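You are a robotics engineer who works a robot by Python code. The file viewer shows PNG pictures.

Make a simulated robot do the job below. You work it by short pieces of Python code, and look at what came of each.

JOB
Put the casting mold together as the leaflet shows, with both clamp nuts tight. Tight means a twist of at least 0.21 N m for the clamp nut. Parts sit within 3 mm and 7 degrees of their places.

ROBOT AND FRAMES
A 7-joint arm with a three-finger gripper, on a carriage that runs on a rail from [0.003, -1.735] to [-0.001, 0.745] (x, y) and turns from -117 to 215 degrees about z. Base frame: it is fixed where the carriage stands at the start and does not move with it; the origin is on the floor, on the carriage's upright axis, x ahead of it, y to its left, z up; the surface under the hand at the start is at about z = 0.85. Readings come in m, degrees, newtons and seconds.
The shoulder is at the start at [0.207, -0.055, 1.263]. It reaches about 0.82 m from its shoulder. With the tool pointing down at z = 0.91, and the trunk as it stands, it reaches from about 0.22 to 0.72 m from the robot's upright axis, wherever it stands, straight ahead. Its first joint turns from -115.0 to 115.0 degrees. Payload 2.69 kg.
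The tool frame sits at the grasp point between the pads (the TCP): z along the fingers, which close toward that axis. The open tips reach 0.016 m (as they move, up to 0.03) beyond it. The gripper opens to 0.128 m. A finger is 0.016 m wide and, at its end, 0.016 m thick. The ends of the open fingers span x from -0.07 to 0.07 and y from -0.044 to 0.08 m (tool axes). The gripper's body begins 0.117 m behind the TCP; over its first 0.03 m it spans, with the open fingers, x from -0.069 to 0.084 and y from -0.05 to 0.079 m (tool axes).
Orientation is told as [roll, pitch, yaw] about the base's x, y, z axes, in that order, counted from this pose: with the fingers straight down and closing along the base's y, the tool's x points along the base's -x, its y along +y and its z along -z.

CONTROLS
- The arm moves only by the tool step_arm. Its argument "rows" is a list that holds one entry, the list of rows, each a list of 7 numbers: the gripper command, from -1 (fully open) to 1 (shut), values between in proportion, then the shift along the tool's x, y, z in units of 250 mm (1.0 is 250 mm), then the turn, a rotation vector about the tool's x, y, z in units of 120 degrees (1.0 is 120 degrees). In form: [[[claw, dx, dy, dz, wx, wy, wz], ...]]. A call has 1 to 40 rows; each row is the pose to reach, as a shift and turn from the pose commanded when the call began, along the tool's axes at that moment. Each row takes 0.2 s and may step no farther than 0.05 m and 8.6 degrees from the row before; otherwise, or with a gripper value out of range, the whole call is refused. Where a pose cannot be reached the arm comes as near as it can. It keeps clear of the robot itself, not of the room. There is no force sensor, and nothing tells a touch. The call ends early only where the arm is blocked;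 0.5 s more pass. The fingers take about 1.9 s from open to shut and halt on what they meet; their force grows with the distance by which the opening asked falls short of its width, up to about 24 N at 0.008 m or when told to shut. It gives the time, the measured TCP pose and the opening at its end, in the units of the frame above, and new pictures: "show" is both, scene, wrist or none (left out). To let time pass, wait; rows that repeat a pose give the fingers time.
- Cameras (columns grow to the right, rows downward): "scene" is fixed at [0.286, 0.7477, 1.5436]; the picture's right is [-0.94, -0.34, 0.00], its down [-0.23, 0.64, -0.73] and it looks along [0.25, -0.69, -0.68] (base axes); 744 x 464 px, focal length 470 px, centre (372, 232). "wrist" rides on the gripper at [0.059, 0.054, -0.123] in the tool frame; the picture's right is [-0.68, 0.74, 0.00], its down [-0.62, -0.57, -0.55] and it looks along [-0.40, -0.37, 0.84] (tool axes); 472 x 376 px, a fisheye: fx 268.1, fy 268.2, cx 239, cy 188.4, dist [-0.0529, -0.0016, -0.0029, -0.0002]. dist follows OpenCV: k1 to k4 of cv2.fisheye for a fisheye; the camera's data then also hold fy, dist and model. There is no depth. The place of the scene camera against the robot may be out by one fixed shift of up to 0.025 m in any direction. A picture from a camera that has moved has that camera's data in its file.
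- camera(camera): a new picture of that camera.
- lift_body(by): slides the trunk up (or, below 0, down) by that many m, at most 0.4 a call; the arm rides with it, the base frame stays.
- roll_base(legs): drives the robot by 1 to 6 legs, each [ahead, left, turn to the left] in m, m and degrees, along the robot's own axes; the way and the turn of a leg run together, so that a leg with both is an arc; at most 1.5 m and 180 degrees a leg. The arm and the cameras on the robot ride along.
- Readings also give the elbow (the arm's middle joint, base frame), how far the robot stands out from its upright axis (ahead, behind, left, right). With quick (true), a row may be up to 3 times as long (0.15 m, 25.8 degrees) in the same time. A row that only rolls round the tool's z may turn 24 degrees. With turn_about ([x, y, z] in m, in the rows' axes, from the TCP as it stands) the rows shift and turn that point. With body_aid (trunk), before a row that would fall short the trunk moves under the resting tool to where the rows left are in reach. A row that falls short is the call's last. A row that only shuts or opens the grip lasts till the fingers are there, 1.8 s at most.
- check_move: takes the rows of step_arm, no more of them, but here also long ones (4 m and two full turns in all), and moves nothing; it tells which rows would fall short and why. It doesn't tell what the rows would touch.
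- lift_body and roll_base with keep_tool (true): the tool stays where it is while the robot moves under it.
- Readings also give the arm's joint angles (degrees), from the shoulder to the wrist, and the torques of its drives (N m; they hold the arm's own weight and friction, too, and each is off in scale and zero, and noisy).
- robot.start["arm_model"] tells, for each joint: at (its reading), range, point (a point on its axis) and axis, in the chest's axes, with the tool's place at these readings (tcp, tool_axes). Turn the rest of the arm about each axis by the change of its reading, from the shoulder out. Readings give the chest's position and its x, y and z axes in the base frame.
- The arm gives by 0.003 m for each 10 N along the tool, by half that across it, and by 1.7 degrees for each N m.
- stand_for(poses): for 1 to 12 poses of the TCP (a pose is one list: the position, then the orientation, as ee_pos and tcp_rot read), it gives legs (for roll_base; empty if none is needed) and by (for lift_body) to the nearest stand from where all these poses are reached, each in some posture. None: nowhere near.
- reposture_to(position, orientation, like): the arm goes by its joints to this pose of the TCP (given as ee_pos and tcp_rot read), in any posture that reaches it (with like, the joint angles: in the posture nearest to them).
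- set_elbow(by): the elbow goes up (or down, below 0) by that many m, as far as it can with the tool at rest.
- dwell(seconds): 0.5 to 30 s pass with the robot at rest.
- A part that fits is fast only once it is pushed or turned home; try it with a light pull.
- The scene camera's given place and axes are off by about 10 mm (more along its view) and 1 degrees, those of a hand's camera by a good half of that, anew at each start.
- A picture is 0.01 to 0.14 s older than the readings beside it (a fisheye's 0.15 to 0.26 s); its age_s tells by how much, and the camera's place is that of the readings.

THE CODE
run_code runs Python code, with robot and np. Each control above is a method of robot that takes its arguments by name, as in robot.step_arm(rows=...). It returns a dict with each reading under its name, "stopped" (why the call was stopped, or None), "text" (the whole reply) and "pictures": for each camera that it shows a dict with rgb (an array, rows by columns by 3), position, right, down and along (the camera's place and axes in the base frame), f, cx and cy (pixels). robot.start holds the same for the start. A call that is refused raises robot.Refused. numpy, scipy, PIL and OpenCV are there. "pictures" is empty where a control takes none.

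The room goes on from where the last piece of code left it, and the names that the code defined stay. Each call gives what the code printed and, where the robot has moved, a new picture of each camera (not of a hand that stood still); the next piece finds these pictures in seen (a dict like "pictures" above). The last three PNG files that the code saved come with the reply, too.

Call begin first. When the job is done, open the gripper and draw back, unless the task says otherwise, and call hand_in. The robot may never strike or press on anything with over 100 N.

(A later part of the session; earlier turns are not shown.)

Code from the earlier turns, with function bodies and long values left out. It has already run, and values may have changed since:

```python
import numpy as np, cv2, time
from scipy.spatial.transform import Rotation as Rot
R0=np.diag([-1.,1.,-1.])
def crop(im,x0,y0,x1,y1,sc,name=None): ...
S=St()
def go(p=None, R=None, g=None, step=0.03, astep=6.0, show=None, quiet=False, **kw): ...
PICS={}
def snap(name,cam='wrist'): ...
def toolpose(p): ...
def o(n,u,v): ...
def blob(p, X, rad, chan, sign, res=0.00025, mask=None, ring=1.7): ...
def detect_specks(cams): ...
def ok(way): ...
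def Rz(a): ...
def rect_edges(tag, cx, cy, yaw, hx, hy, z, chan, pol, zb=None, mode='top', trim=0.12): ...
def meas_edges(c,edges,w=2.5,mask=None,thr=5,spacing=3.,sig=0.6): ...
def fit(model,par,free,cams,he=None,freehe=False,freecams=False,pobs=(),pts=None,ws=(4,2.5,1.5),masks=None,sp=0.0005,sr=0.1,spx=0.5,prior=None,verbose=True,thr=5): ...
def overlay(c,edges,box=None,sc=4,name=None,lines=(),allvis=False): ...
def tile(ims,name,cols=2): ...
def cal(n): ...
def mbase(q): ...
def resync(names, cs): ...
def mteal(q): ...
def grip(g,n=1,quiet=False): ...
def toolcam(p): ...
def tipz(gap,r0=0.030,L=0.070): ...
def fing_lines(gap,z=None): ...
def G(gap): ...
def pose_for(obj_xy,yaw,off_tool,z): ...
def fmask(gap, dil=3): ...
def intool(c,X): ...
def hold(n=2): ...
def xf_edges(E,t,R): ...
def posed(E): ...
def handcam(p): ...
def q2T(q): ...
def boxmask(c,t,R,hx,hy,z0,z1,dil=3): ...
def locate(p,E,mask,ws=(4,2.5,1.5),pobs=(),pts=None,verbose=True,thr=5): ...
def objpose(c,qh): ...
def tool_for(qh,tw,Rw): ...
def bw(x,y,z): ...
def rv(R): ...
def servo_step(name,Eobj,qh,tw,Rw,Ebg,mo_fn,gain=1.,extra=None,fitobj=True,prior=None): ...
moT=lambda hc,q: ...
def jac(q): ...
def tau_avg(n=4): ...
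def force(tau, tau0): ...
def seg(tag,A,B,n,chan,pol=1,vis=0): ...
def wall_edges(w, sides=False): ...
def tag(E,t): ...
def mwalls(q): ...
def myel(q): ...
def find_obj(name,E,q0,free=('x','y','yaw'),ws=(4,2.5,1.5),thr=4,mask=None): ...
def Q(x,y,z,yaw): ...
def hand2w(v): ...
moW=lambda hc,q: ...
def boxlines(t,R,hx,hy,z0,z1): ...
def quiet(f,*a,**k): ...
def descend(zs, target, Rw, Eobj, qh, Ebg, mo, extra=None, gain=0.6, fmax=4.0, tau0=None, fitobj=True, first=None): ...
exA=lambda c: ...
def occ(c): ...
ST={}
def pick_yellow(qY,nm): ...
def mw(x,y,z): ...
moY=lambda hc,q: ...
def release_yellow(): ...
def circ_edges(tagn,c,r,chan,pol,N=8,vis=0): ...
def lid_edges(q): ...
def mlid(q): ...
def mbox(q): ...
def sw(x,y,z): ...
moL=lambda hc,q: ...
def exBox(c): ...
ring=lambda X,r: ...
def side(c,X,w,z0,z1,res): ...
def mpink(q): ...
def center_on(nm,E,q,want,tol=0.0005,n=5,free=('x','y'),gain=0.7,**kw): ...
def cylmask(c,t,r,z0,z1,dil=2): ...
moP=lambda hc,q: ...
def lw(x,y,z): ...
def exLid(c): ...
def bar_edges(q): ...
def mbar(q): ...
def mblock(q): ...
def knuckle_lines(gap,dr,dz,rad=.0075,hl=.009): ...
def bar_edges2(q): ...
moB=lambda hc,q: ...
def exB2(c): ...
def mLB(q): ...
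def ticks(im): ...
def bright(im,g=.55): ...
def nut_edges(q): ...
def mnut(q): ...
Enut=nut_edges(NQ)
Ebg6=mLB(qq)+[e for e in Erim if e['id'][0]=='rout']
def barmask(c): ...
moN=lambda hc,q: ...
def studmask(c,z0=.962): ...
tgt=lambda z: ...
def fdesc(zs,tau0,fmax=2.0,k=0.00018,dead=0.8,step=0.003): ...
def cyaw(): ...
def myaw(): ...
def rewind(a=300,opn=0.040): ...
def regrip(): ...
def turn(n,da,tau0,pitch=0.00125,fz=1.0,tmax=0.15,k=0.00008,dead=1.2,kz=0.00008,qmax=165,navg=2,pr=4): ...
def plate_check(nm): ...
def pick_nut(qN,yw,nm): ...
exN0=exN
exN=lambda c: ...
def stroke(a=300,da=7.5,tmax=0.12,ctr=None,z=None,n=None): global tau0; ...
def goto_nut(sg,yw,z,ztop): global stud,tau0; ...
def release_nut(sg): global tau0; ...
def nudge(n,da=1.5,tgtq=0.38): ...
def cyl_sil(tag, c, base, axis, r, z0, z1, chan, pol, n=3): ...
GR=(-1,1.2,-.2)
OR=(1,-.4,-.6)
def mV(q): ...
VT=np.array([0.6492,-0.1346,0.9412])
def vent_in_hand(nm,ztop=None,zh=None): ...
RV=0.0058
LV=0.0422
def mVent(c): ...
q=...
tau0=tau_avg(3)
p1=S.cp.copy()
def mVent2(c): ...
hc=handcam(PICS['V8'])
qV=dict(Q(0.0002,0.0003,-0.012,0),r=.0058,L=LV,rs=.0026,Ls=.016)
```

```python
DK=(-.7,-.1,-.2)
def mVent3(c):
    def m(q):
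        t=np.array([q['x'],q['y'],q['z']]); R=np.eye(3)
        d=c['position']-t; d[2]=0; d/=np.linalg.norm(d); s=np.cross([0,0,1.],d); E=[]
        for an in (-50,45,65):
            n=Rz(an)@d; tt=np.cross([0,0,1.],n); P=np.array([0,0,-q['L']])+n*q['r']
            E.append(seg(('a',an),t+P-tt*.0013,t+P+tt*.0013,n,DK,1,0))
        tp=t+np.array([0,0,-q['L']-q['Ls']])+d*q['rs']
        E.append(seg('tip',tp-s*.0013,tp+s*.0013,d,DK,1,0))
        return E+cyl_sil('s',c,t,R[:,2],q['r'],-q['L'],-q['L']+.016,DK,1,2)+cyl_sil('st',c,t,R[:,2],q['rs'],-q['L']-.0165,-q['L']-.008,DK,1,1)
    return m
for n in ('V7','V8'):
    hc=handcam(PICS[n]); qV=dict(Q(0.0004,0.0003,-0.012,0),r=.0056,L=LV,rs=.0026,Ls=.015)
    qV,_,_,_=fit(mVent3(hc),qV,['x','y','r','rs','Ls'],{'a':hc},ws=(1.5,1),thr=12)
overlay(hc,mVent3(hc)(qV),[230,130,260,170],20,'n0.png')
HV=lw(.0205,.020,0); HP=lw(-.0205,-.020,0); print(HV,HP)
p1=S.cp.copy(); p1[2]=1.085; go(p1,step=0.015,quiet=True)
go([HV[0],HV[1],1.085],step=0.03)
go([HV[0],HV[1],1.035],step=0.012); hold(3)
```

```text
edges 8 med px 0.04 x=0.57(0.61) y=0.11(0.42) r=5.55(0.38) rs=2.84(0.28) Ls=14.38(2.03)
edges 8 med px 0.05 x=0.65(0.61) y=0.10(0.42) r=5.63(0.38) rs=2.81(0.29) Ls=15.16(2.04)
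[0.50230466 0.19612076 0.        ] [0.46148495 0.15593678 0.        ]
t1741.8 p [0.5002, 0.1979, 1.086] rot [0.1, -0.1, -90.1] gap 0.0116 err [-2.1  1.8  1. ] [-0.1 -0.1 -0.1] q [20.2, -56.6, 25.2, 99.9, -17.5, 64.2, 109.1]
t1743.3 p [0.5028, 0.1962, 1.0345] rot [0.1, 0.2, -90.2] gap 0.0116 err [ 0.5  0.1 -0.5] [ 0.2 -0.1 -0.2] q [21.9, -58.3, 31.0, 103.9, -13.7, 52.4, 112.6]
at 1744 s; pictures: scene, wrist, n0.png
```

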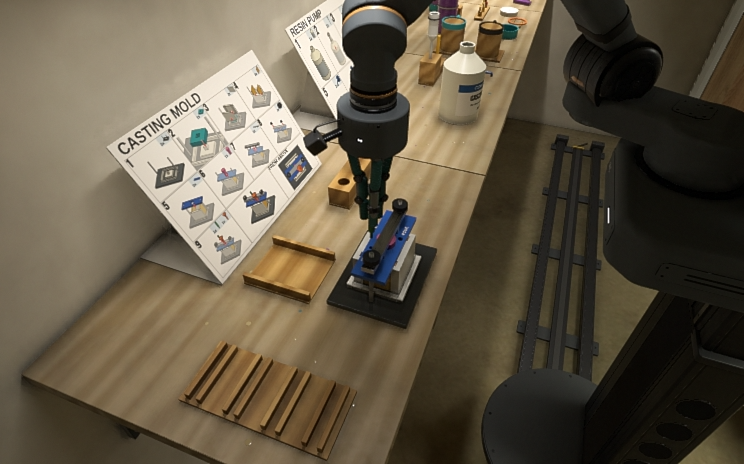

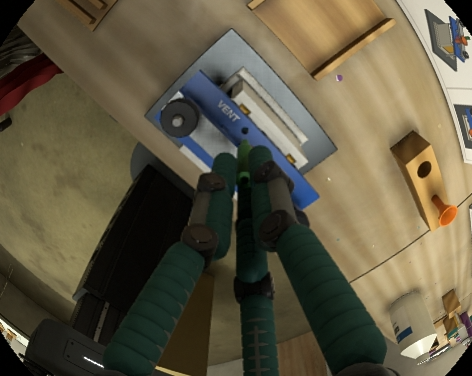

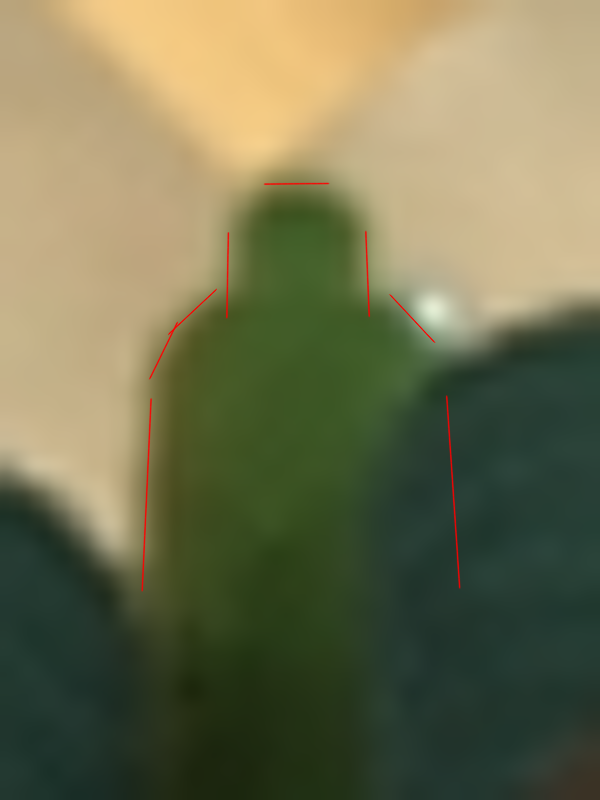

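```python
exF=lambda c: exN0(c)|cylmask(c,np.array([ST[-1][0],ST[-1][1],0.]),.0165,.962,.985)|cylmask(c,np.array([ST[1][0],ST[1][1],0.]),.0165,.962,.985)
qh=Q(0.0006,0.0001,-0.0692,0); Rw=Rz(-90)
moV=lambda hc,q: cylmask(hc,q2T(q)[0],.004,0,.016)|cylmask(hc,q2T(q)[0],.007,.015,.058)
tgt=lambda z: np.array([HV[0],HV[1],z])
def hole_check(c,H,r):
    o=blob(c,[H[0],H[1],0.942],r,(0,0,1),-1,res=0.00015,ring=1.6)
    if o: print('   hole by picture minus model',((o[0][:2]-H[:2])*1e3).round(2),'r',round(o[1]*1e3,2))
out=descend([0.962],tgt,Rw,Enut,qh,Ebg6,moV,extra=exF,gain=0.6,fmax=2.2,fitobj=False); hole_check(out[0],HV,.0032)
for z in (0.957,0.952,0.948,0.9455):
    out=descend([z],tgt,Rw,Enut,qh,Ebg6,moV,extra=exF,gain=0.6,fmax=2.2,fitobj=False,first=descend.e,tau0=descend.tau0)
    if z>0.955: hole_check(out[0],HV,.0032)
c=out[0]; tile([crop(c['rgb'],225,120,265,165,16),overlay(c,Ebg6,[140,20,340,220],4)],'n0.png')
```

```text
Traceback (most recent call last):
  File "code37", line 4, in quiet
    with contextlib.redirect_stdout(io.StringIO()): return f(*a,**k)
                                                           ~^^^^^^^^
  File "code29", line 8, in servo_step
    m=mk|mo_fn(hc,q2)|studmask(cal(name))
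         ~~~~~^^^^^^^
  File "code131", line 3, in <lambda>
    moV=lambda hc,q: cylmask(hc,q2T(q)[0],.004,0,.016)|cylmask(hc,q2T(q)[0],.007,.015,.058)
                     ~~~~~~~^^^^^^^^^^^^^^^^^^^^^^^^^^
  File "code65", line 11, in cylmask
    cv2.fillConvexPoly(m,cv2.convexHull(np.clip(proj(c,X),-500,1000).astype(np.int32)),1)
                         ~~~~~~~~~~~~~~^^^^^^^^^^^^^^^^^^^^^^^^^^^^^^^^^^^^^^^^^^^^^^^
cv2.error: OpenCV(4.12.0) /io/opencv/modules/imgproc/src/convhull.cpp:143: error: (-215:Assertion failed) total >= 0 && (depth == CV_32F || depth == CV_32S) in function 'convexHull'
at 1745 s; pictures: scene, wrist
```

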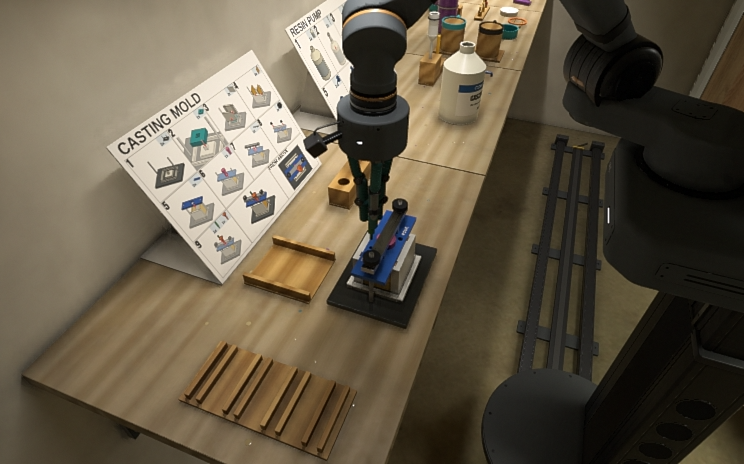

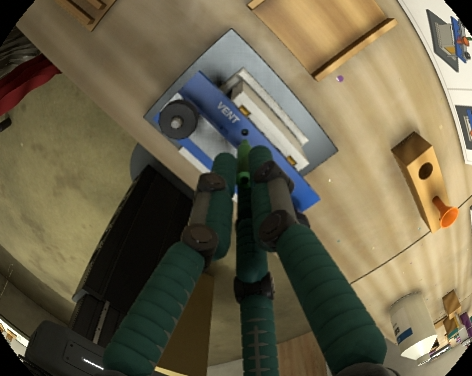

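```python
def ring(X,r,_a=np.linspace(0,2*np.pi,30)): return np.array(X)+r*np.stack([np.cos(_a),np.sin(_a),0*_a],1)
a=np.linspace(0,2*np.pi,30)
out=descend([0.962],tgt,Rw,Enut,qh,Ebg6,moV,extra=exF,gain=0.6,fmax=2.2,fitobj=False); hole_check(out[0],HV,.0032)
for z in (0.957,0.952,0.948,0.9455):
    out=descend([z],tgt,Rw,Enut,qh,Ebg6,moV,extra=exF,gain=0.6,fmax=2.2,fitobj=False,first=descend.e,tau0=descend.tau0)
    if z>0.955: hole_check(out[0],HV,.0032)
c=out[0]; tile([crop(c['rgb'],225,120,265,165,16),overlay(c,Ebg6,[140,20,340,220],4)],'n0.png')
```

```text
z0.9620 err [-0.5 -0.4 -0.4] rot [ 0.1 -0.2 -0.1] F [0. 0. 0.] lag -0.8 inhand [0.6, 0.1, -69.2] 0
   hole by picture minus model [0.16 0.29] r 3.46
z0.9570 err [ 0.3  0.7 -0.5] rot [ 0.2 -0.2 -0.1] F [0.2 0.2 0. ] lag -0.5 inhand [0.6, 0.1, -69.2] 0
   hole by picture minus model [-0.36 -0.62] r 3.63
z0.9520 err [-0.3  0.1 -0.2] rot [ 0.1 -0.3 -0.2] F [0.3 0.1 0. ] lag -0.5 inhand [0.6, 0.1, -69.2] 0
z0.9480 err [ 0.9  0.2 -1.1] rot [ 0.1 -0.2 -0.2] F [ 0.3  0.3 -0.8] lag -1.1 inhand [0.6, 0.1, -69.2] 0
z0.9455 err [-0.2 -0.1 -0.8] rot [ 0.1 -0.2 -0.1] F [ 0.2  0.  -0.5] lag -0.5 inhand [0.6, 0.1, -69.2] 0
at 1751 s; pictures: scene, wrist, n0.png
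```

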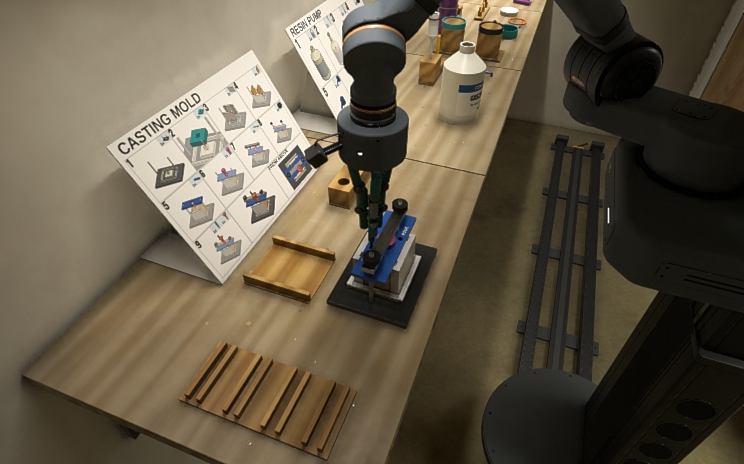

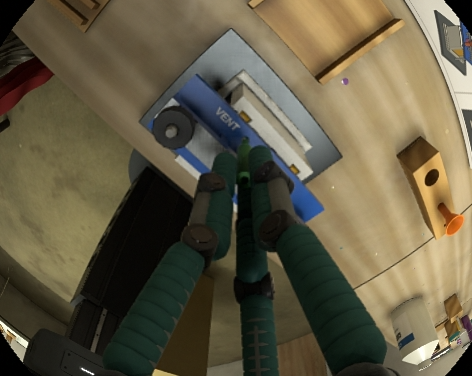

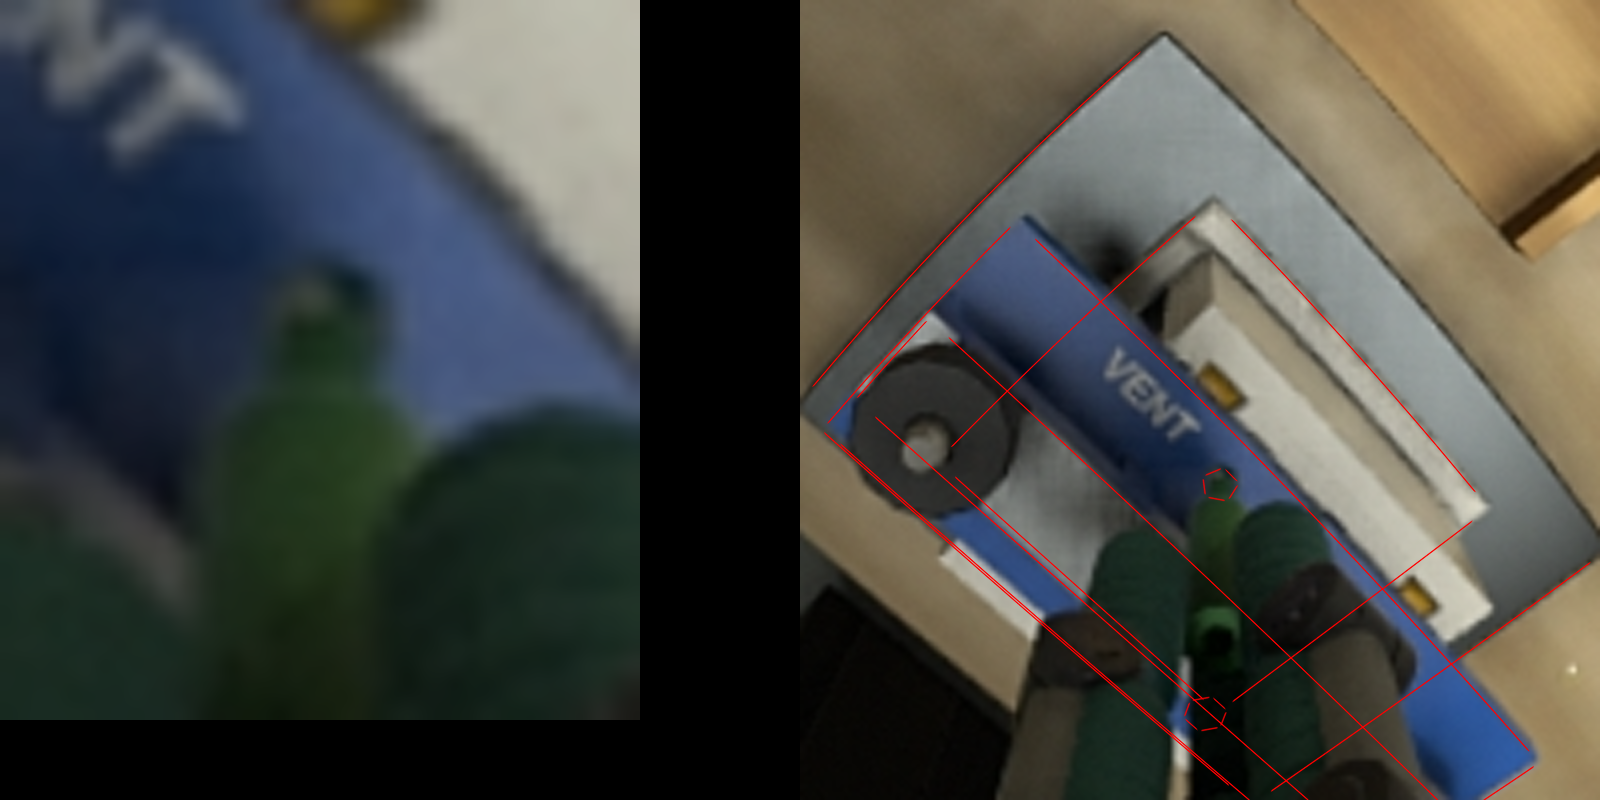

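```python
out=descend([0.9442,0.9432,0.9422,0.9412,0.9402,0.939],tgt,Rw,Enut,qh,Ebg6,moV,extra=exF,gain=0.5,fmax=1.8,fitobj=False,first=descend.e,tau0=descend.tau0)
c=out[0]; print(out[2]); crop(c['rgb'],225,120,265,165,16,'n0.png')
```

```text
z0.9442 err [-0.2 -0.1 -1.4] rot [ 0.1 -0.2 -0.1] F [0.3 0.2 0.1] lag -1.2 inhand [0.6, 0.1, -69.2] 0
z0.9432 err [ 0.  -0.  -1.2] rot [ 0.1 -0.1 -0.1] F [0.3 0.1 0.2] lag -0.7 inhand [0.6, 0.1, -69.2] 0
z0.9422 err [-0.  -0.2 -1.2] rot [ 0.2 -0.2 -0.1] F [ 0.4  0.1 -0.3] lag -0.5 inhand [0.6, 0.1, -69.2] 0
z0.9412 err [-0.3 -0.1 -1.2] rot [ 0.1 -0.3 -0.1] F [ 0.5  0.4 -0.2] lag -0.8 inhand [0.6, 0.1, -69.2] 0
z0.9402 err [-0.  -0.1 -1.2] rot [ 0.1 -0.1 -0.1] F [ 0.4  0.2 -0.1] lag -1.2 inhand [0.6, 0.1, -69.2] 0
z0.9390 err [ 0.9  0.3 -1.1] rot [ 0.1 -0.2 -0.2] F [ 0.5  0.2 -0. ] lag -1.3 inhand [0.6, 0.1, -69.2] 0
[0.50318257 0.19641165 0.93785452]
at 1758 s; pictures: scene, wrist, n0.png
```

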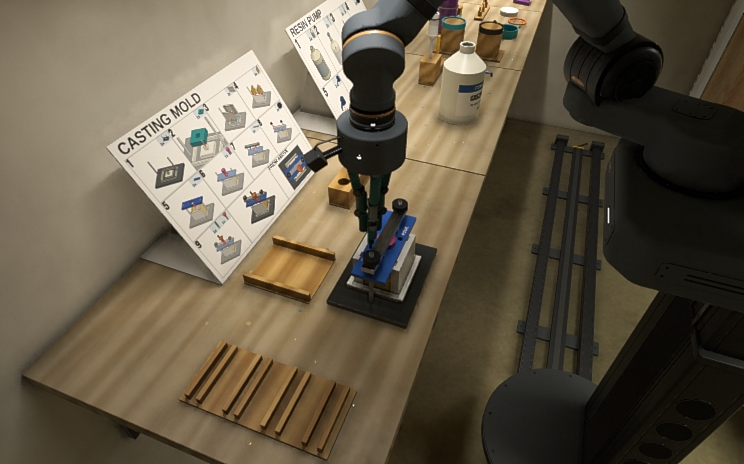

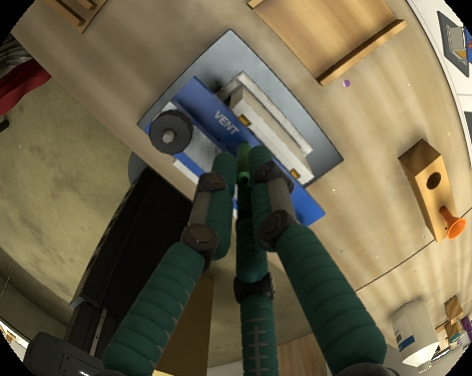

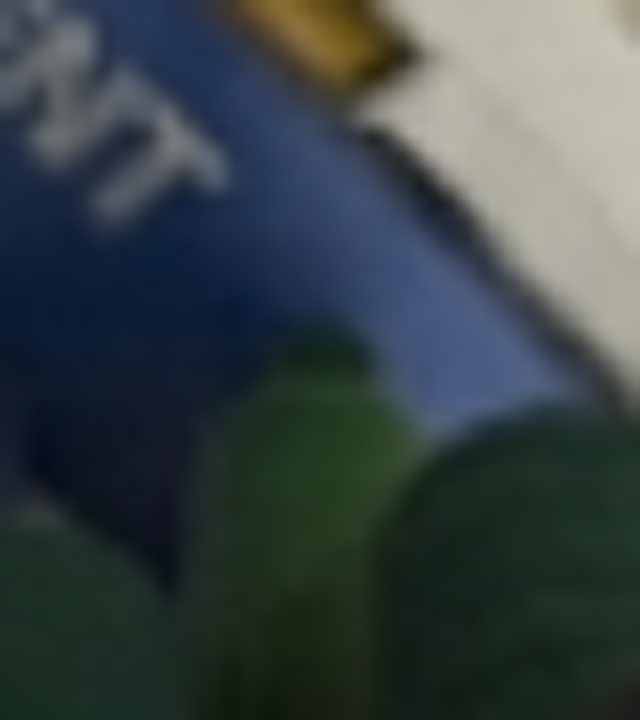

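```python
tauV=descend.tau0.copy()
p1=S.cp.copy(); p1[:2]-=[.0003,.0001]; go(p1,quiet=True)
fdesc(np.arange(S.cp[2]-.001,0.9935,-0.001),tauV,fmax=2.5,dead=1.0)
c2=locate(snap('V9'),Ebg6,fmask(S.gap)|studmask(cal('V9'))|exF(cal('V9'))|moV(handcam(PICS['V9']),qh)); print(c2['T'],objpose(c2,qh)[0])
crop(c2['rgb'],225,120,265,195,10,'n0.png')
```

```text
cz 1.0072 p [0.5026 0.1969 1.0063] lag [ 0.5  1.  -0.9] F [ 0.5  0.1 -0.2] t7 -0.10 gap 0.0116
cz 1.0062 p [0.5024 0.1974 1.0049] lag [ 0.3  1.5 -1.3] F [ 0.3  0.4 -0.2] t7 -0.10 gap 0.0116
cz 1.0052 p [0.5019 0.195  1.004 ] lag [-0.2 -0.9 -1.2] F [0.5 0.4 0.4] t7 -0.12 gap 0.0116
cz 1.0042 p [0.5022 0.1954 1.0027] lag [ 0.1 -0.5 -1.5] F [ 0.6  0.6 -0.1] t7 -0.10 gap 0.0116
cz 1.0032 p [0.5024 0.1967 1.001 ] lag [ 0.3  0.8 -2.2] F [ 0.6  0.5 -0.2] t7 -0.11 gap 0.0116
cz 1.0022 p [0.5033 0.1966 0.9997] lag [ 1.2  0.7 -2.5] F [ 0.6  0.4 -0.2] t7 -0.10 gap 0.0116
cz 1.0012 p [0.5029 0.1949 0.9992] lag [ 0.8 -1.  -2. ] F [ 0.7  0.6 -0.5] t7 -0.10 gap 0.0116
cz 1.0002 p [0.5029 0.1949 0.9992] lag [ 0.8 -1.  -1. ] F [ 0.4  0.  -0. ] t7 -0.11 gap 0.0116
cz 0.9992 p [0.5035 0.1972 0.9983] lag [ 1.4  1.3 -0.9] F [0.4 0.6 0.2] t7 -0.09 gap 0.0116
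cz 0.9982 p [0.5032 0.1965 0.9973] lag [ 1.1  0.6 -0.9] F [0.3 0.4 0. ] t7 -0.10 gap 0.0116
cz 0.9972 p [0.5032 0.1958 0.9962] lag [ 1.1 -0.1 -1. ] F [ 0.5  0.4 -0.3] t7 -0.11 gap 0.0116
cz 0.9962 p [0.5031 0.1948 0.9969] lag [ 1.  -1.1  0.7] F [0.6 0.4 0.3] t7 -0.10 gap 0.0116
cz 0.9952 p [0.5012 0.1958 0.9951] lag [-0.9 -0.1 -0.1] F [0.7 0.4 0.8] t7 -0.11 gap 0.0116
cz 0.9942 p [0.5012 0.1958 0.9951] lag [-0.9 -0.1  0.9] F [0.8 0.3 2. ] t7 -0.10 gap 0.0116
edges 51 med px 0.14 
pose rms [0.12 0.02 0.07 0.05 0.07 0.02]
[0.50207146 0.19602423 0.99448685] [0.50239718 0.19555773 0.92528652]
at 1774 s; pictures: scene, wrist, n0.png
```

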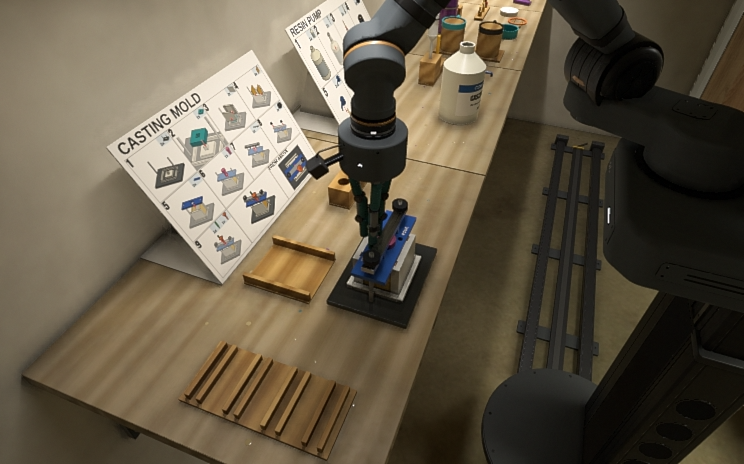

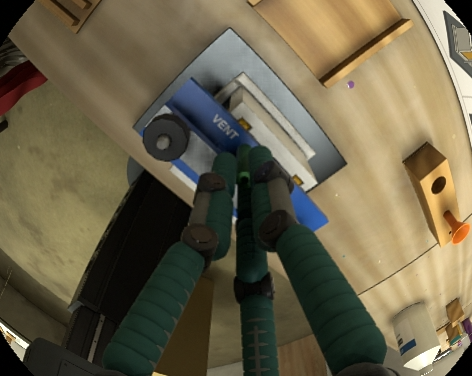

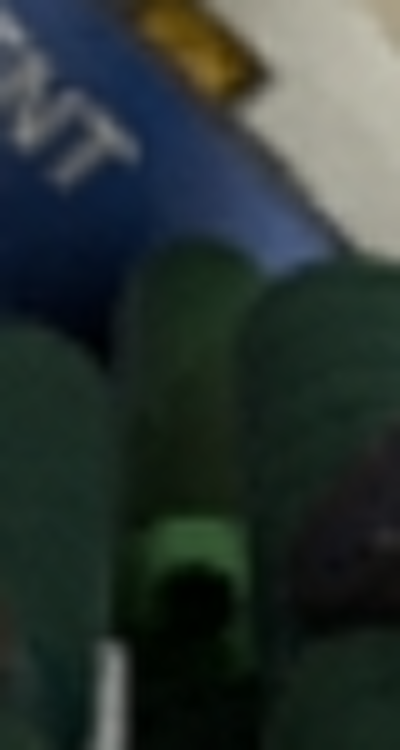

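```python
z0=S.cp[2]
for dz in (-0.0006,-0.0012,-0.0018):
    p1=S.cp.copy(); p1[2]=z0+dz; go(p1,quiet=True); F=force(tau_avg(3),tauV); print(dz,S.p,F[:3].round(1))
    if F[2]>6: break
c2=locate(snap('V10'),Ebg6,fmask(S.gap)|studmask(cal('V10'))|exF(cal('V10'))|moV(handcam(PICS['V10']),qh)); print(c2['T'])
p1=S.cp.copy(); p1[2]=z0+0.0003; go(p1,quiet=True); print(force(tau_avg(3),tauV)[:3].round(1))
grip(G(0.015)); grip(G(0.026)); snap('V11')
p1=S.cp.copy(); p1[2]=1.03; go(p1,step=0.006); hold(3); snap('V12')
tile([bright(crop(PICS[n]['rgb'],215,110,275,195,9)) for n in ('V10','V11','V12')],'n0.png',3)
```

```text
-0.0006 [0.5014 0.1959 0.9951] [-0.8 -0.6  5. ]
-0.0012 [0.5013 0.1959 0.9951] [ 0.4 -0.1  5. ]
-0.0018 [0.5013 0.1959 0.9951] [0.7 0.1 6.8]
edges 50 med px 0.15 
pose rms [0.25 0.08 0.14 0.04 0.06 0.03]
[0.50207129 0.19614835 0.99443287]
[1.  0.5 2.8]
g 0.765625 gap 0.0147 p [0.5022 0.1961 0.9942] t 1779.2
g 0.59375 gap 0.026 p [0.502  0.1961 0.9943] t 1779.8
t1781.5 p [0.502, 0.197, 1.0289] rot [0.2, 0.2, -90.2] gap 0.026 err [-0.1  1.1 -1.1] [ 0.2 -0.2 -0.2] q [21.5, -57.9, 31.5, 104.6, -13.2, 50.8, 113.0]
at 1782 s; pictures: scene, wrist, n0.png
```

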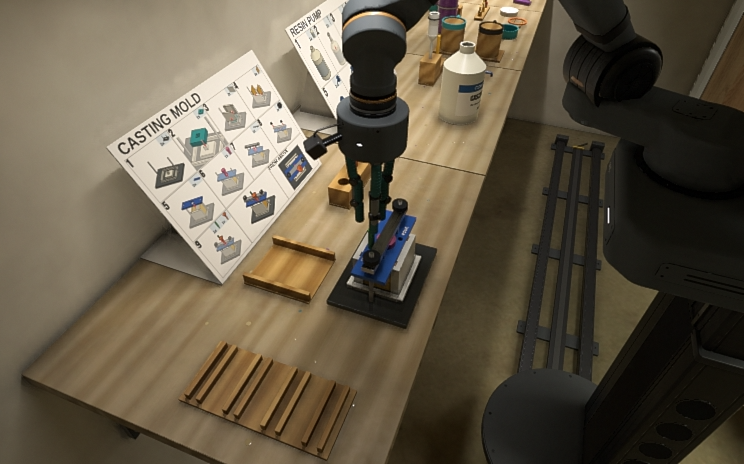

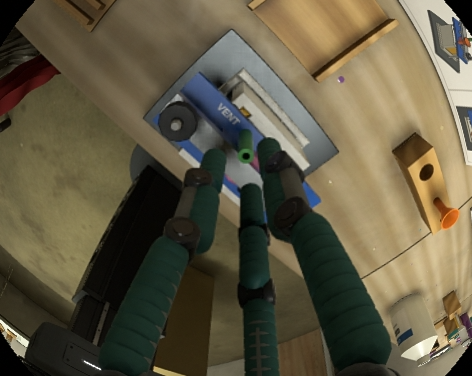

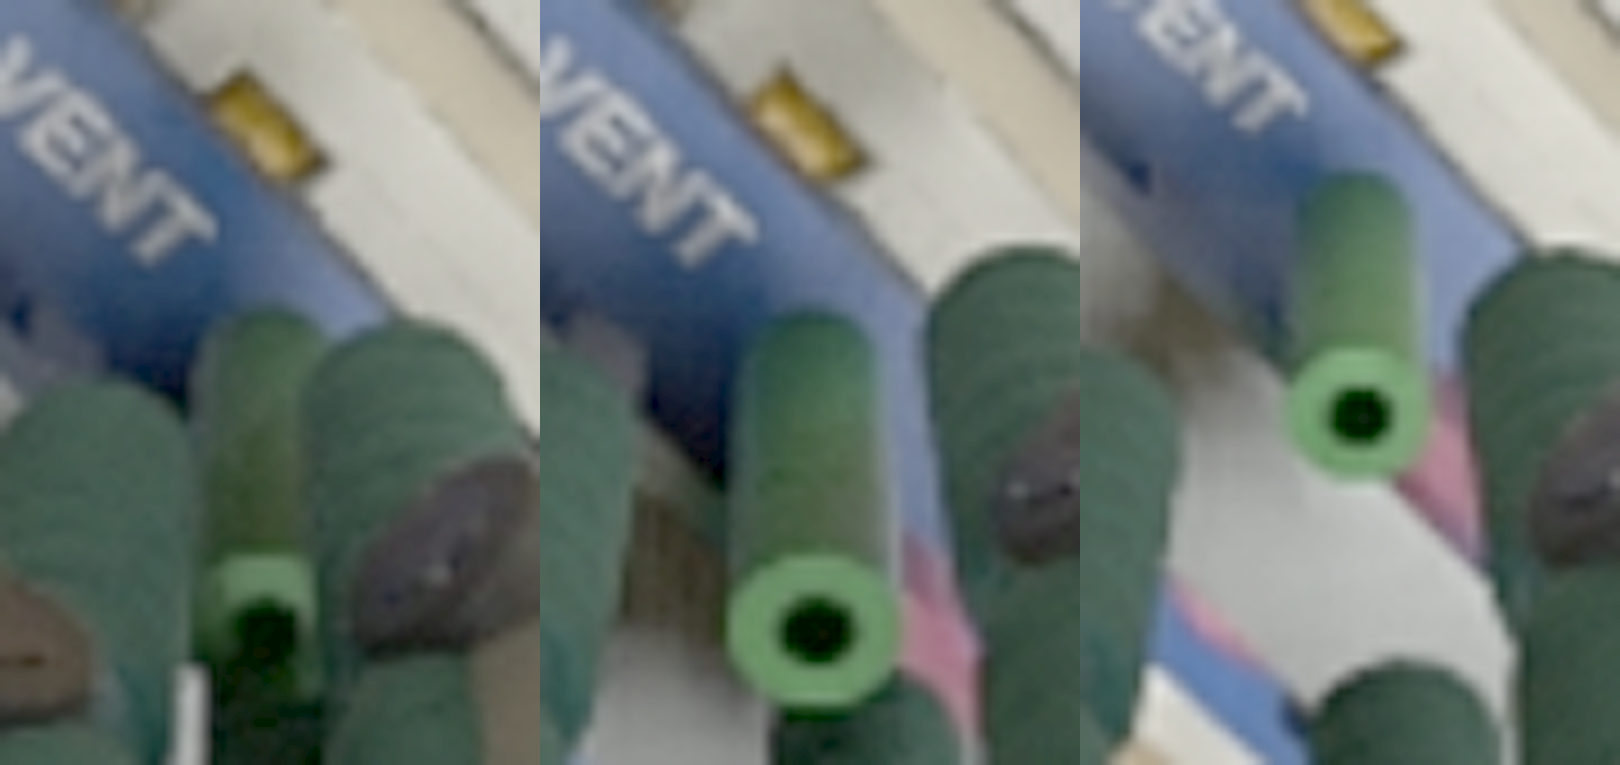

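```python
p1=S.cp.copy(); p1[2]=1.07; go(p1,step=0.012,quiet=True)
FT=np.array([0.6487,-0.0793,0.9455])
go([0.56,0.05,1.07],-40,step=0.025,astep=8,quiet=True)
go([FT[0],FT[1],1.05],18,step=0.025,astep=8,g=G(0.054))
go([FT[0],FT[1],0.995],step=0.01); hold(3)
Efun=circ_edges('fo',[0,0,0],.019,OR,1,16,0)
qF=Q(FT[0],FT[1],FT[2],18)
c,qF,th=find_obj('U0',Efun,qF,free=('x','y'),ws=(4,2.5,1.5))
tile([overlay(c,posed(Efun)(qF),[195,90,295,200],7),crop(c['rgb'],195,90,295,200,7)],'n0.png')
```

```text
t1787.2 p [0.6506, -0.0805, 1.0497] rot [0.2, -0.1, 17.9] gap 0.054 err [ 1.9 -1.2 -0.3] [ 0.2 -0.  -0.1] q [33.6, -30.0, 46.8, 68.2, -21.2, 76.5, -43.3]
t1788.8 p [0.6489, -0.08, 0.9943] rot [0.0, -0.4, 17.8] gap 0.054 err [ 0.2 -0.7 -0.7] [ 0.1 -0.4 -0.2] q [37.4, -35.1, 52.7, 70.5, -17.9, 66.3, -38.4]
edges 32 med px 0.07 x=648.73(0.10) y=-78.51(0.10)
U0 in hand [ -0.5   0.5 -48.9] rel yaw [-0.1  0.3  0.2]
at 1789 s; pictures: scene, wrist, n0.png
```

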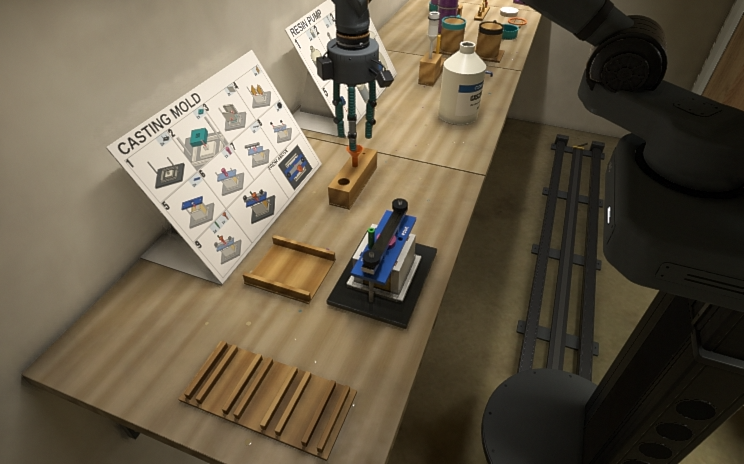

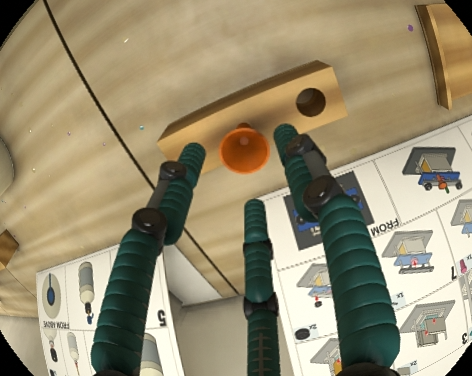

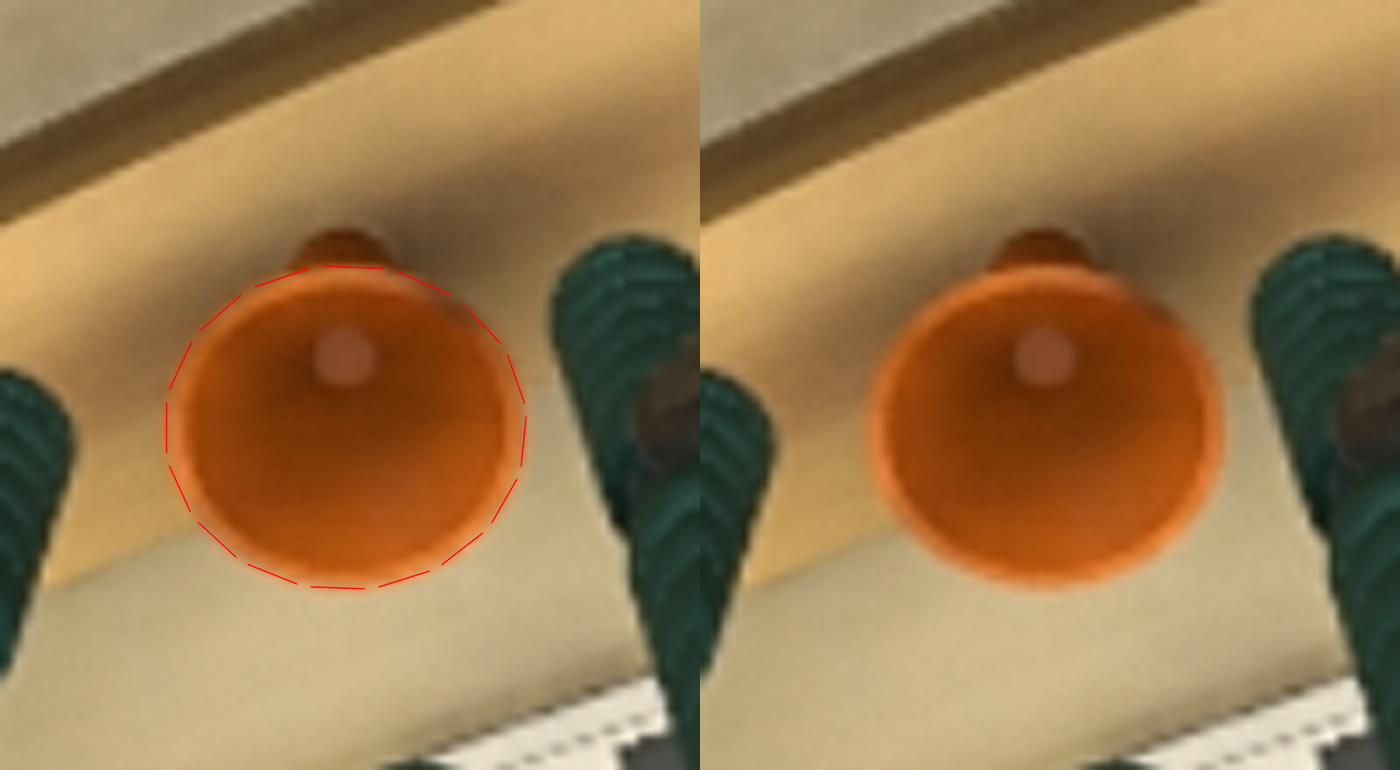

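```python
p1=S.cp+hand2w(th*[.6,.6,0]); p1[2]=0.9655; go(p1,step=0.006); hold(3)
c,qF,th=center_on('U1',Efun,qF,np.array([.0003,.0003,0]),tol=0.0007,n=4,free=('x','y'),gain=0.5)
thF=th.copy(); tau0=tau_avg(3)
for gp in (0.047,0.042,0.038,0.034,0.030): grip(G(gp))
print(force(tau_avg(3),tau0).round(2)); snap('U2')
tile([crop(PICS[n]['rgb'],195,115,295,215,7) for n in ('U1','U2')],'n0.png')
```

```text
t1790.9 p [0.6491, -0.0813, 0.9642] rot [0.1, -0.3, 17.7] gap 0.054 err [ 0.8 -2.2 -1.3] [ 0.2 -0.3 -0.3] q [38.0, -35.7, 56.0, 71.4, -16.2, 61.2, -36.7]
edges 33 med px 0.14 x=649.98(0.09) y=-79.38(0.09)
U1 in hand [  0.5   0.5 -19.2] rel yaw [-0.1  0.4  0.3]
g 0.265625 gap 0.0469 p [ 0.6492 -0.0813  0.9646] t 1793.1
g 0.34375 gap 0.0419 p [ 0.6492 -0.0813  0.9646] t 1794.1
g 0.40625 gap 0.0379 p [ 0.6492 -0.0813  0.9646] t 1794.8
g 0.46875 gap 0.0364 p [ 0.6492 -0.0813  0.9645] t 1795.4
g 0.53125 gap 0.0356 p [ 0.6492 -0.0814  0.9645] t 1796.0
[-0.    0.08  0.05 -0.02 -0.   -0.01]
at 1797 s; pictures: scene, wrist, n0.png
```

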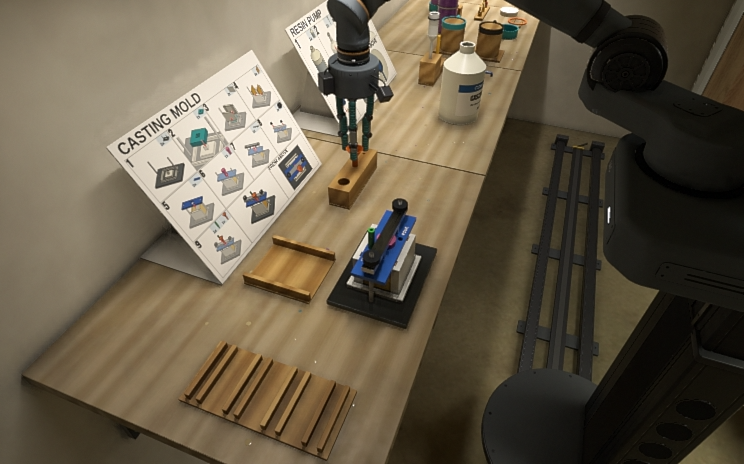

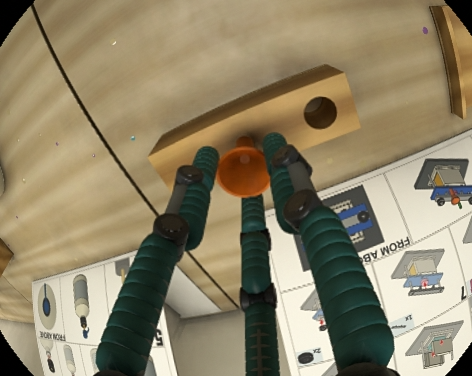

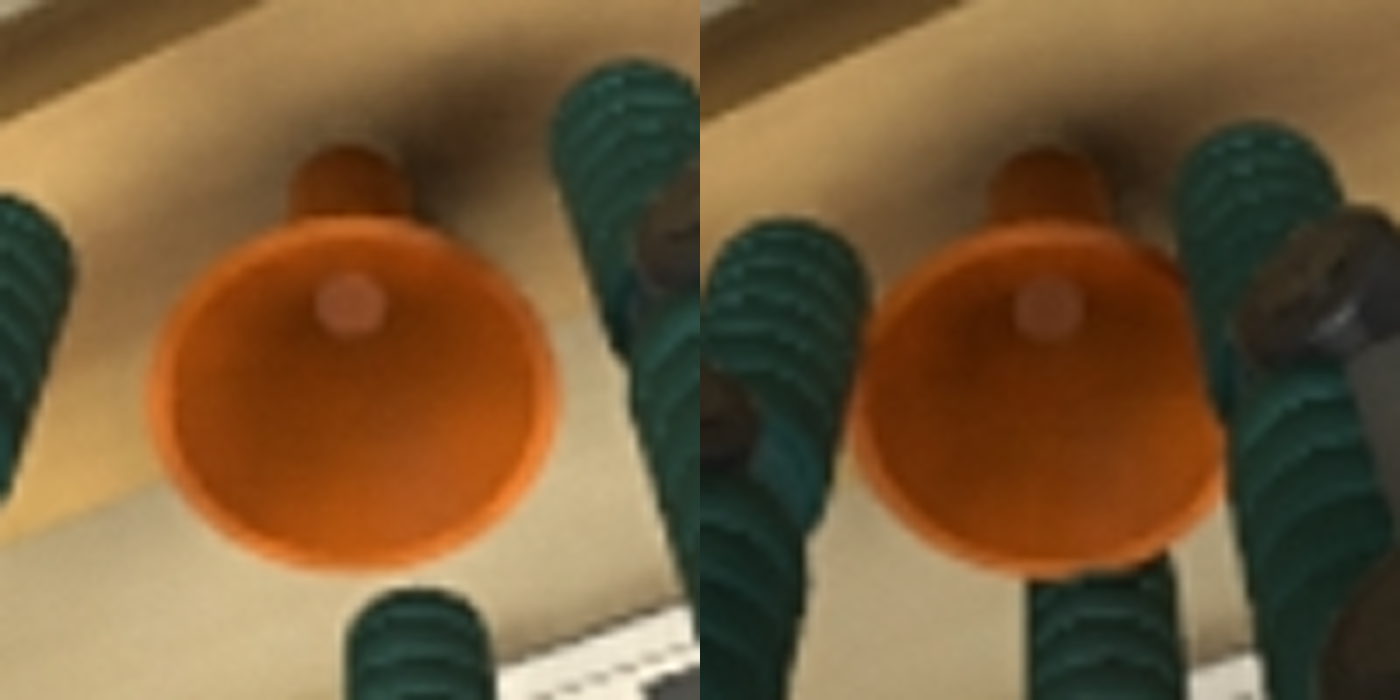

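```python
for dz in (0.002,0.003,0.005,0.005,0.005,0.01):
    p1=S.cp.copy(); p1[2]+=dz; go(p1,step=0.003,quiet=True); F=force(tau_avg(2),tau0); print(S.p,F[:3].round(1),S.gap)
    if np.abs(F[:3]).max()>5: break
else:
    snap('U3'); p1=S.cp.copy(); p1[2]=1.03; go(p1,step=0.01); hold(2); snap('U4')
    p1[2]=1.09; go(p1,step=0.015); hold(2); snap('U5')
tile([crop(PICS[n]['rgb'],210,115,280,205,8) for n in ('U3','U4','U5')],'n0.png',3)
```

```text
[ 0.648  -0.0809  0.9659] [-0.1  0.   0.3] 0.0356
[ 0.6478 -0.0795  0.9696] [ 0.1 -0.   0.1] 0.0356
[ 0.6484 -0.0797  0.9745] [-0.1  0.1  0.1] 0.0356
[ 0.6478 -0.0785  0.9789] [-0.2  0.1  0.3] 0.0356
[ 0.6487 -0.0789  0.9847] [-0.3 -0.1 -0.1] 0.0356
[ 0.6491 -0.0788  0.9935] [-0.3  0.2  0.2] 0.0356
t1806.4 p [0.6469, -0.0788, 1.0292] rot [0.1, 0.1, 17.6] gap 0.0356 err [-1.4  0.3 -0.8] [ 0.1  0.1 -0.4] q [35.5, -32.8, 48.8, 69.6, -20.1, 72.6, -40.8]
t1808.2 p [0.649, -0.0793, 1.0888] rot [0.1, 0.1, 17.6] gap 0.0356 err [ 0.7 -0.2 -1.2] [ 0.1  0.1 -0.4] q [32.1, -28.2, 44.2, 63.8, -24.8, 85.6, -46.6]
at 1809 s; pictures: scene, wrist, n0.png
```

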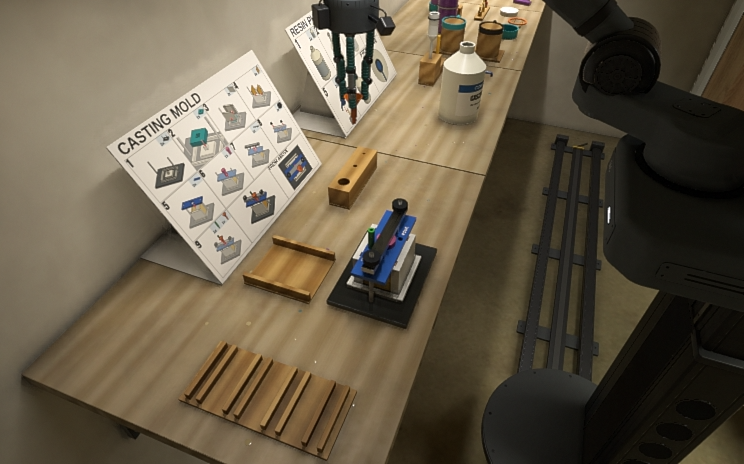

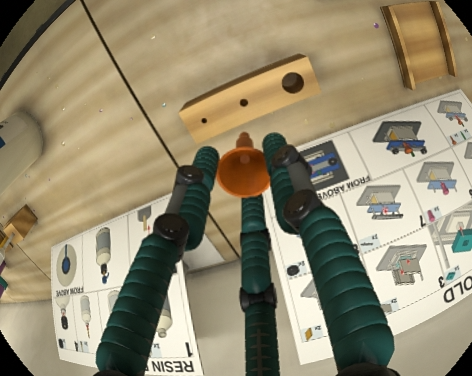

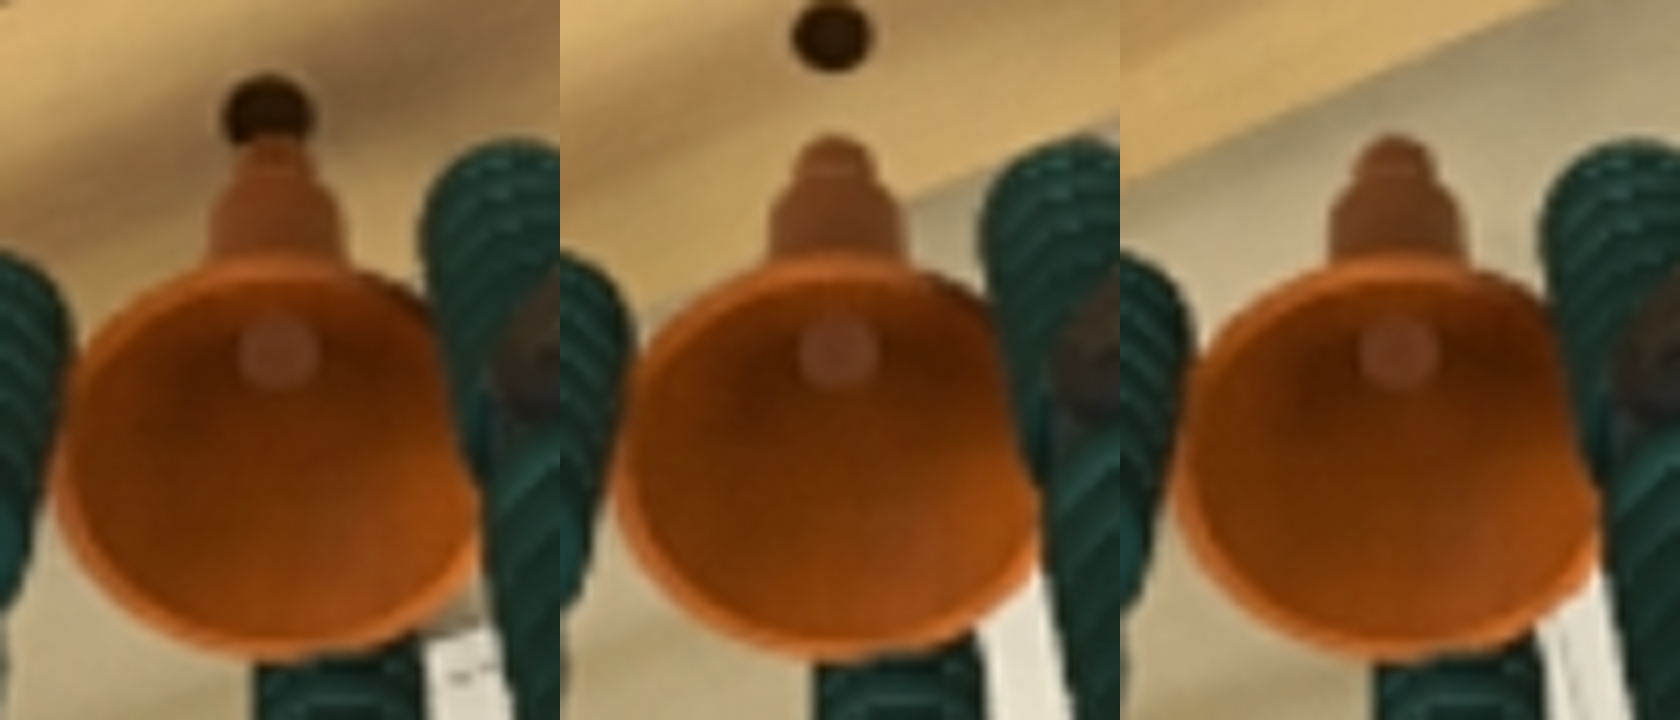

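```python
DF=(0,-.55,-.45)
def mFun(c):
    def m(q):
        t=np.array([q['x'],q['y'],q['z']]); ez=np.array([0,0,1.])
        d=c['position']-t; d[2]=0; d/=np.linalg.norm(d); s=np.cross(ez,d); E=[]
        for an in (-72,-52,52,72):
            n=Rz(an)@d; tt=np.cross(ez,n); P=n*q['r']
            E.append(seg(('a',an),t+P-tt*.0014,t+P+tt*.0014,n,DF,1,0))
        for an in (-50,0,50):
            n=Rz(an)@d; tt=np.cross(ez,n); P=n*q['rs']-ez*q['Ls']
            E.append(seg(('t',an),t+P-tt*.0014,t+P+tt*.0014,n,DF,1,0))
        return E+cyl_sil('s',c,t,ez,q['r'],0,.008,DF,1,1)
    return m
for n in ('U4','U5'):
    hc=handcam(PICS[n]); qS=dict(Q(0.0006,0.0003,-0.0655,0),r=.0068,rs=.004,Ls=.015)
    qS,_,_,_=fit(mFun(hc),qS,['x','y','r','rs','Ls'],{'a':hc},ws=(2,1.2),thr=10)
    qr,_,_,_=fit(posed(Efun),Q(0,0,-.019,0),['x','y'],{'a':hc},masks=fmask(S.gap,2),ws=(3,1.5))
overlay(hc,mFun(hc)(qS),[228,125,262,160],20,'n0.png')
go([0.55,0.05,1.095],step=0.03,quiet=True)
go([HP[0],HP[1],1.095],step=0.03)
go([HP[0],HP[1],1.05],step=0.012); hold(3)
```

```text
edges 9 med px 0.08 x=0.42(0.58) y=-0.04(0.52) r=6.82(0.30) rs=4.12(1.14) Ls=16.15(4.21)
edges 16 med px 0.13 x=0.77(0.15) y=-0.02(0.15)
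edges 9 med px 0.03 x=0.48(0.58) y=-0.04(0.52) r=6.84(0.30) rs=3.96(1.14) Ls=16.56(4.21)
edges 16 med px 0.08 x=0.72(0.14) y=-0.02(0.14)
t1811.9 p [0.4621, 0.1559, 1.0954] rot [0.1, 0.1, 17.6] gap 0.0356 err [ 0.6 -0.   0.4] [ 0.1  0.1 -0.4] q [30.1, -66.8, 18.9, 108.2, -16.6, 62.0, 2.2]
t1813.1 p [0.4603, 0.1571, 1.0498] rot [0.1, 0.0, 17.6] gap 0.0356 err [-1.2  1.2 -0.2] [ 0.1  0.  -0.4] q [31.5, -68.8, 24.2, 112.3, -13.2, 50.7, 6.0]
at 1814 s; pictures: scene, wrist, n0.png
```

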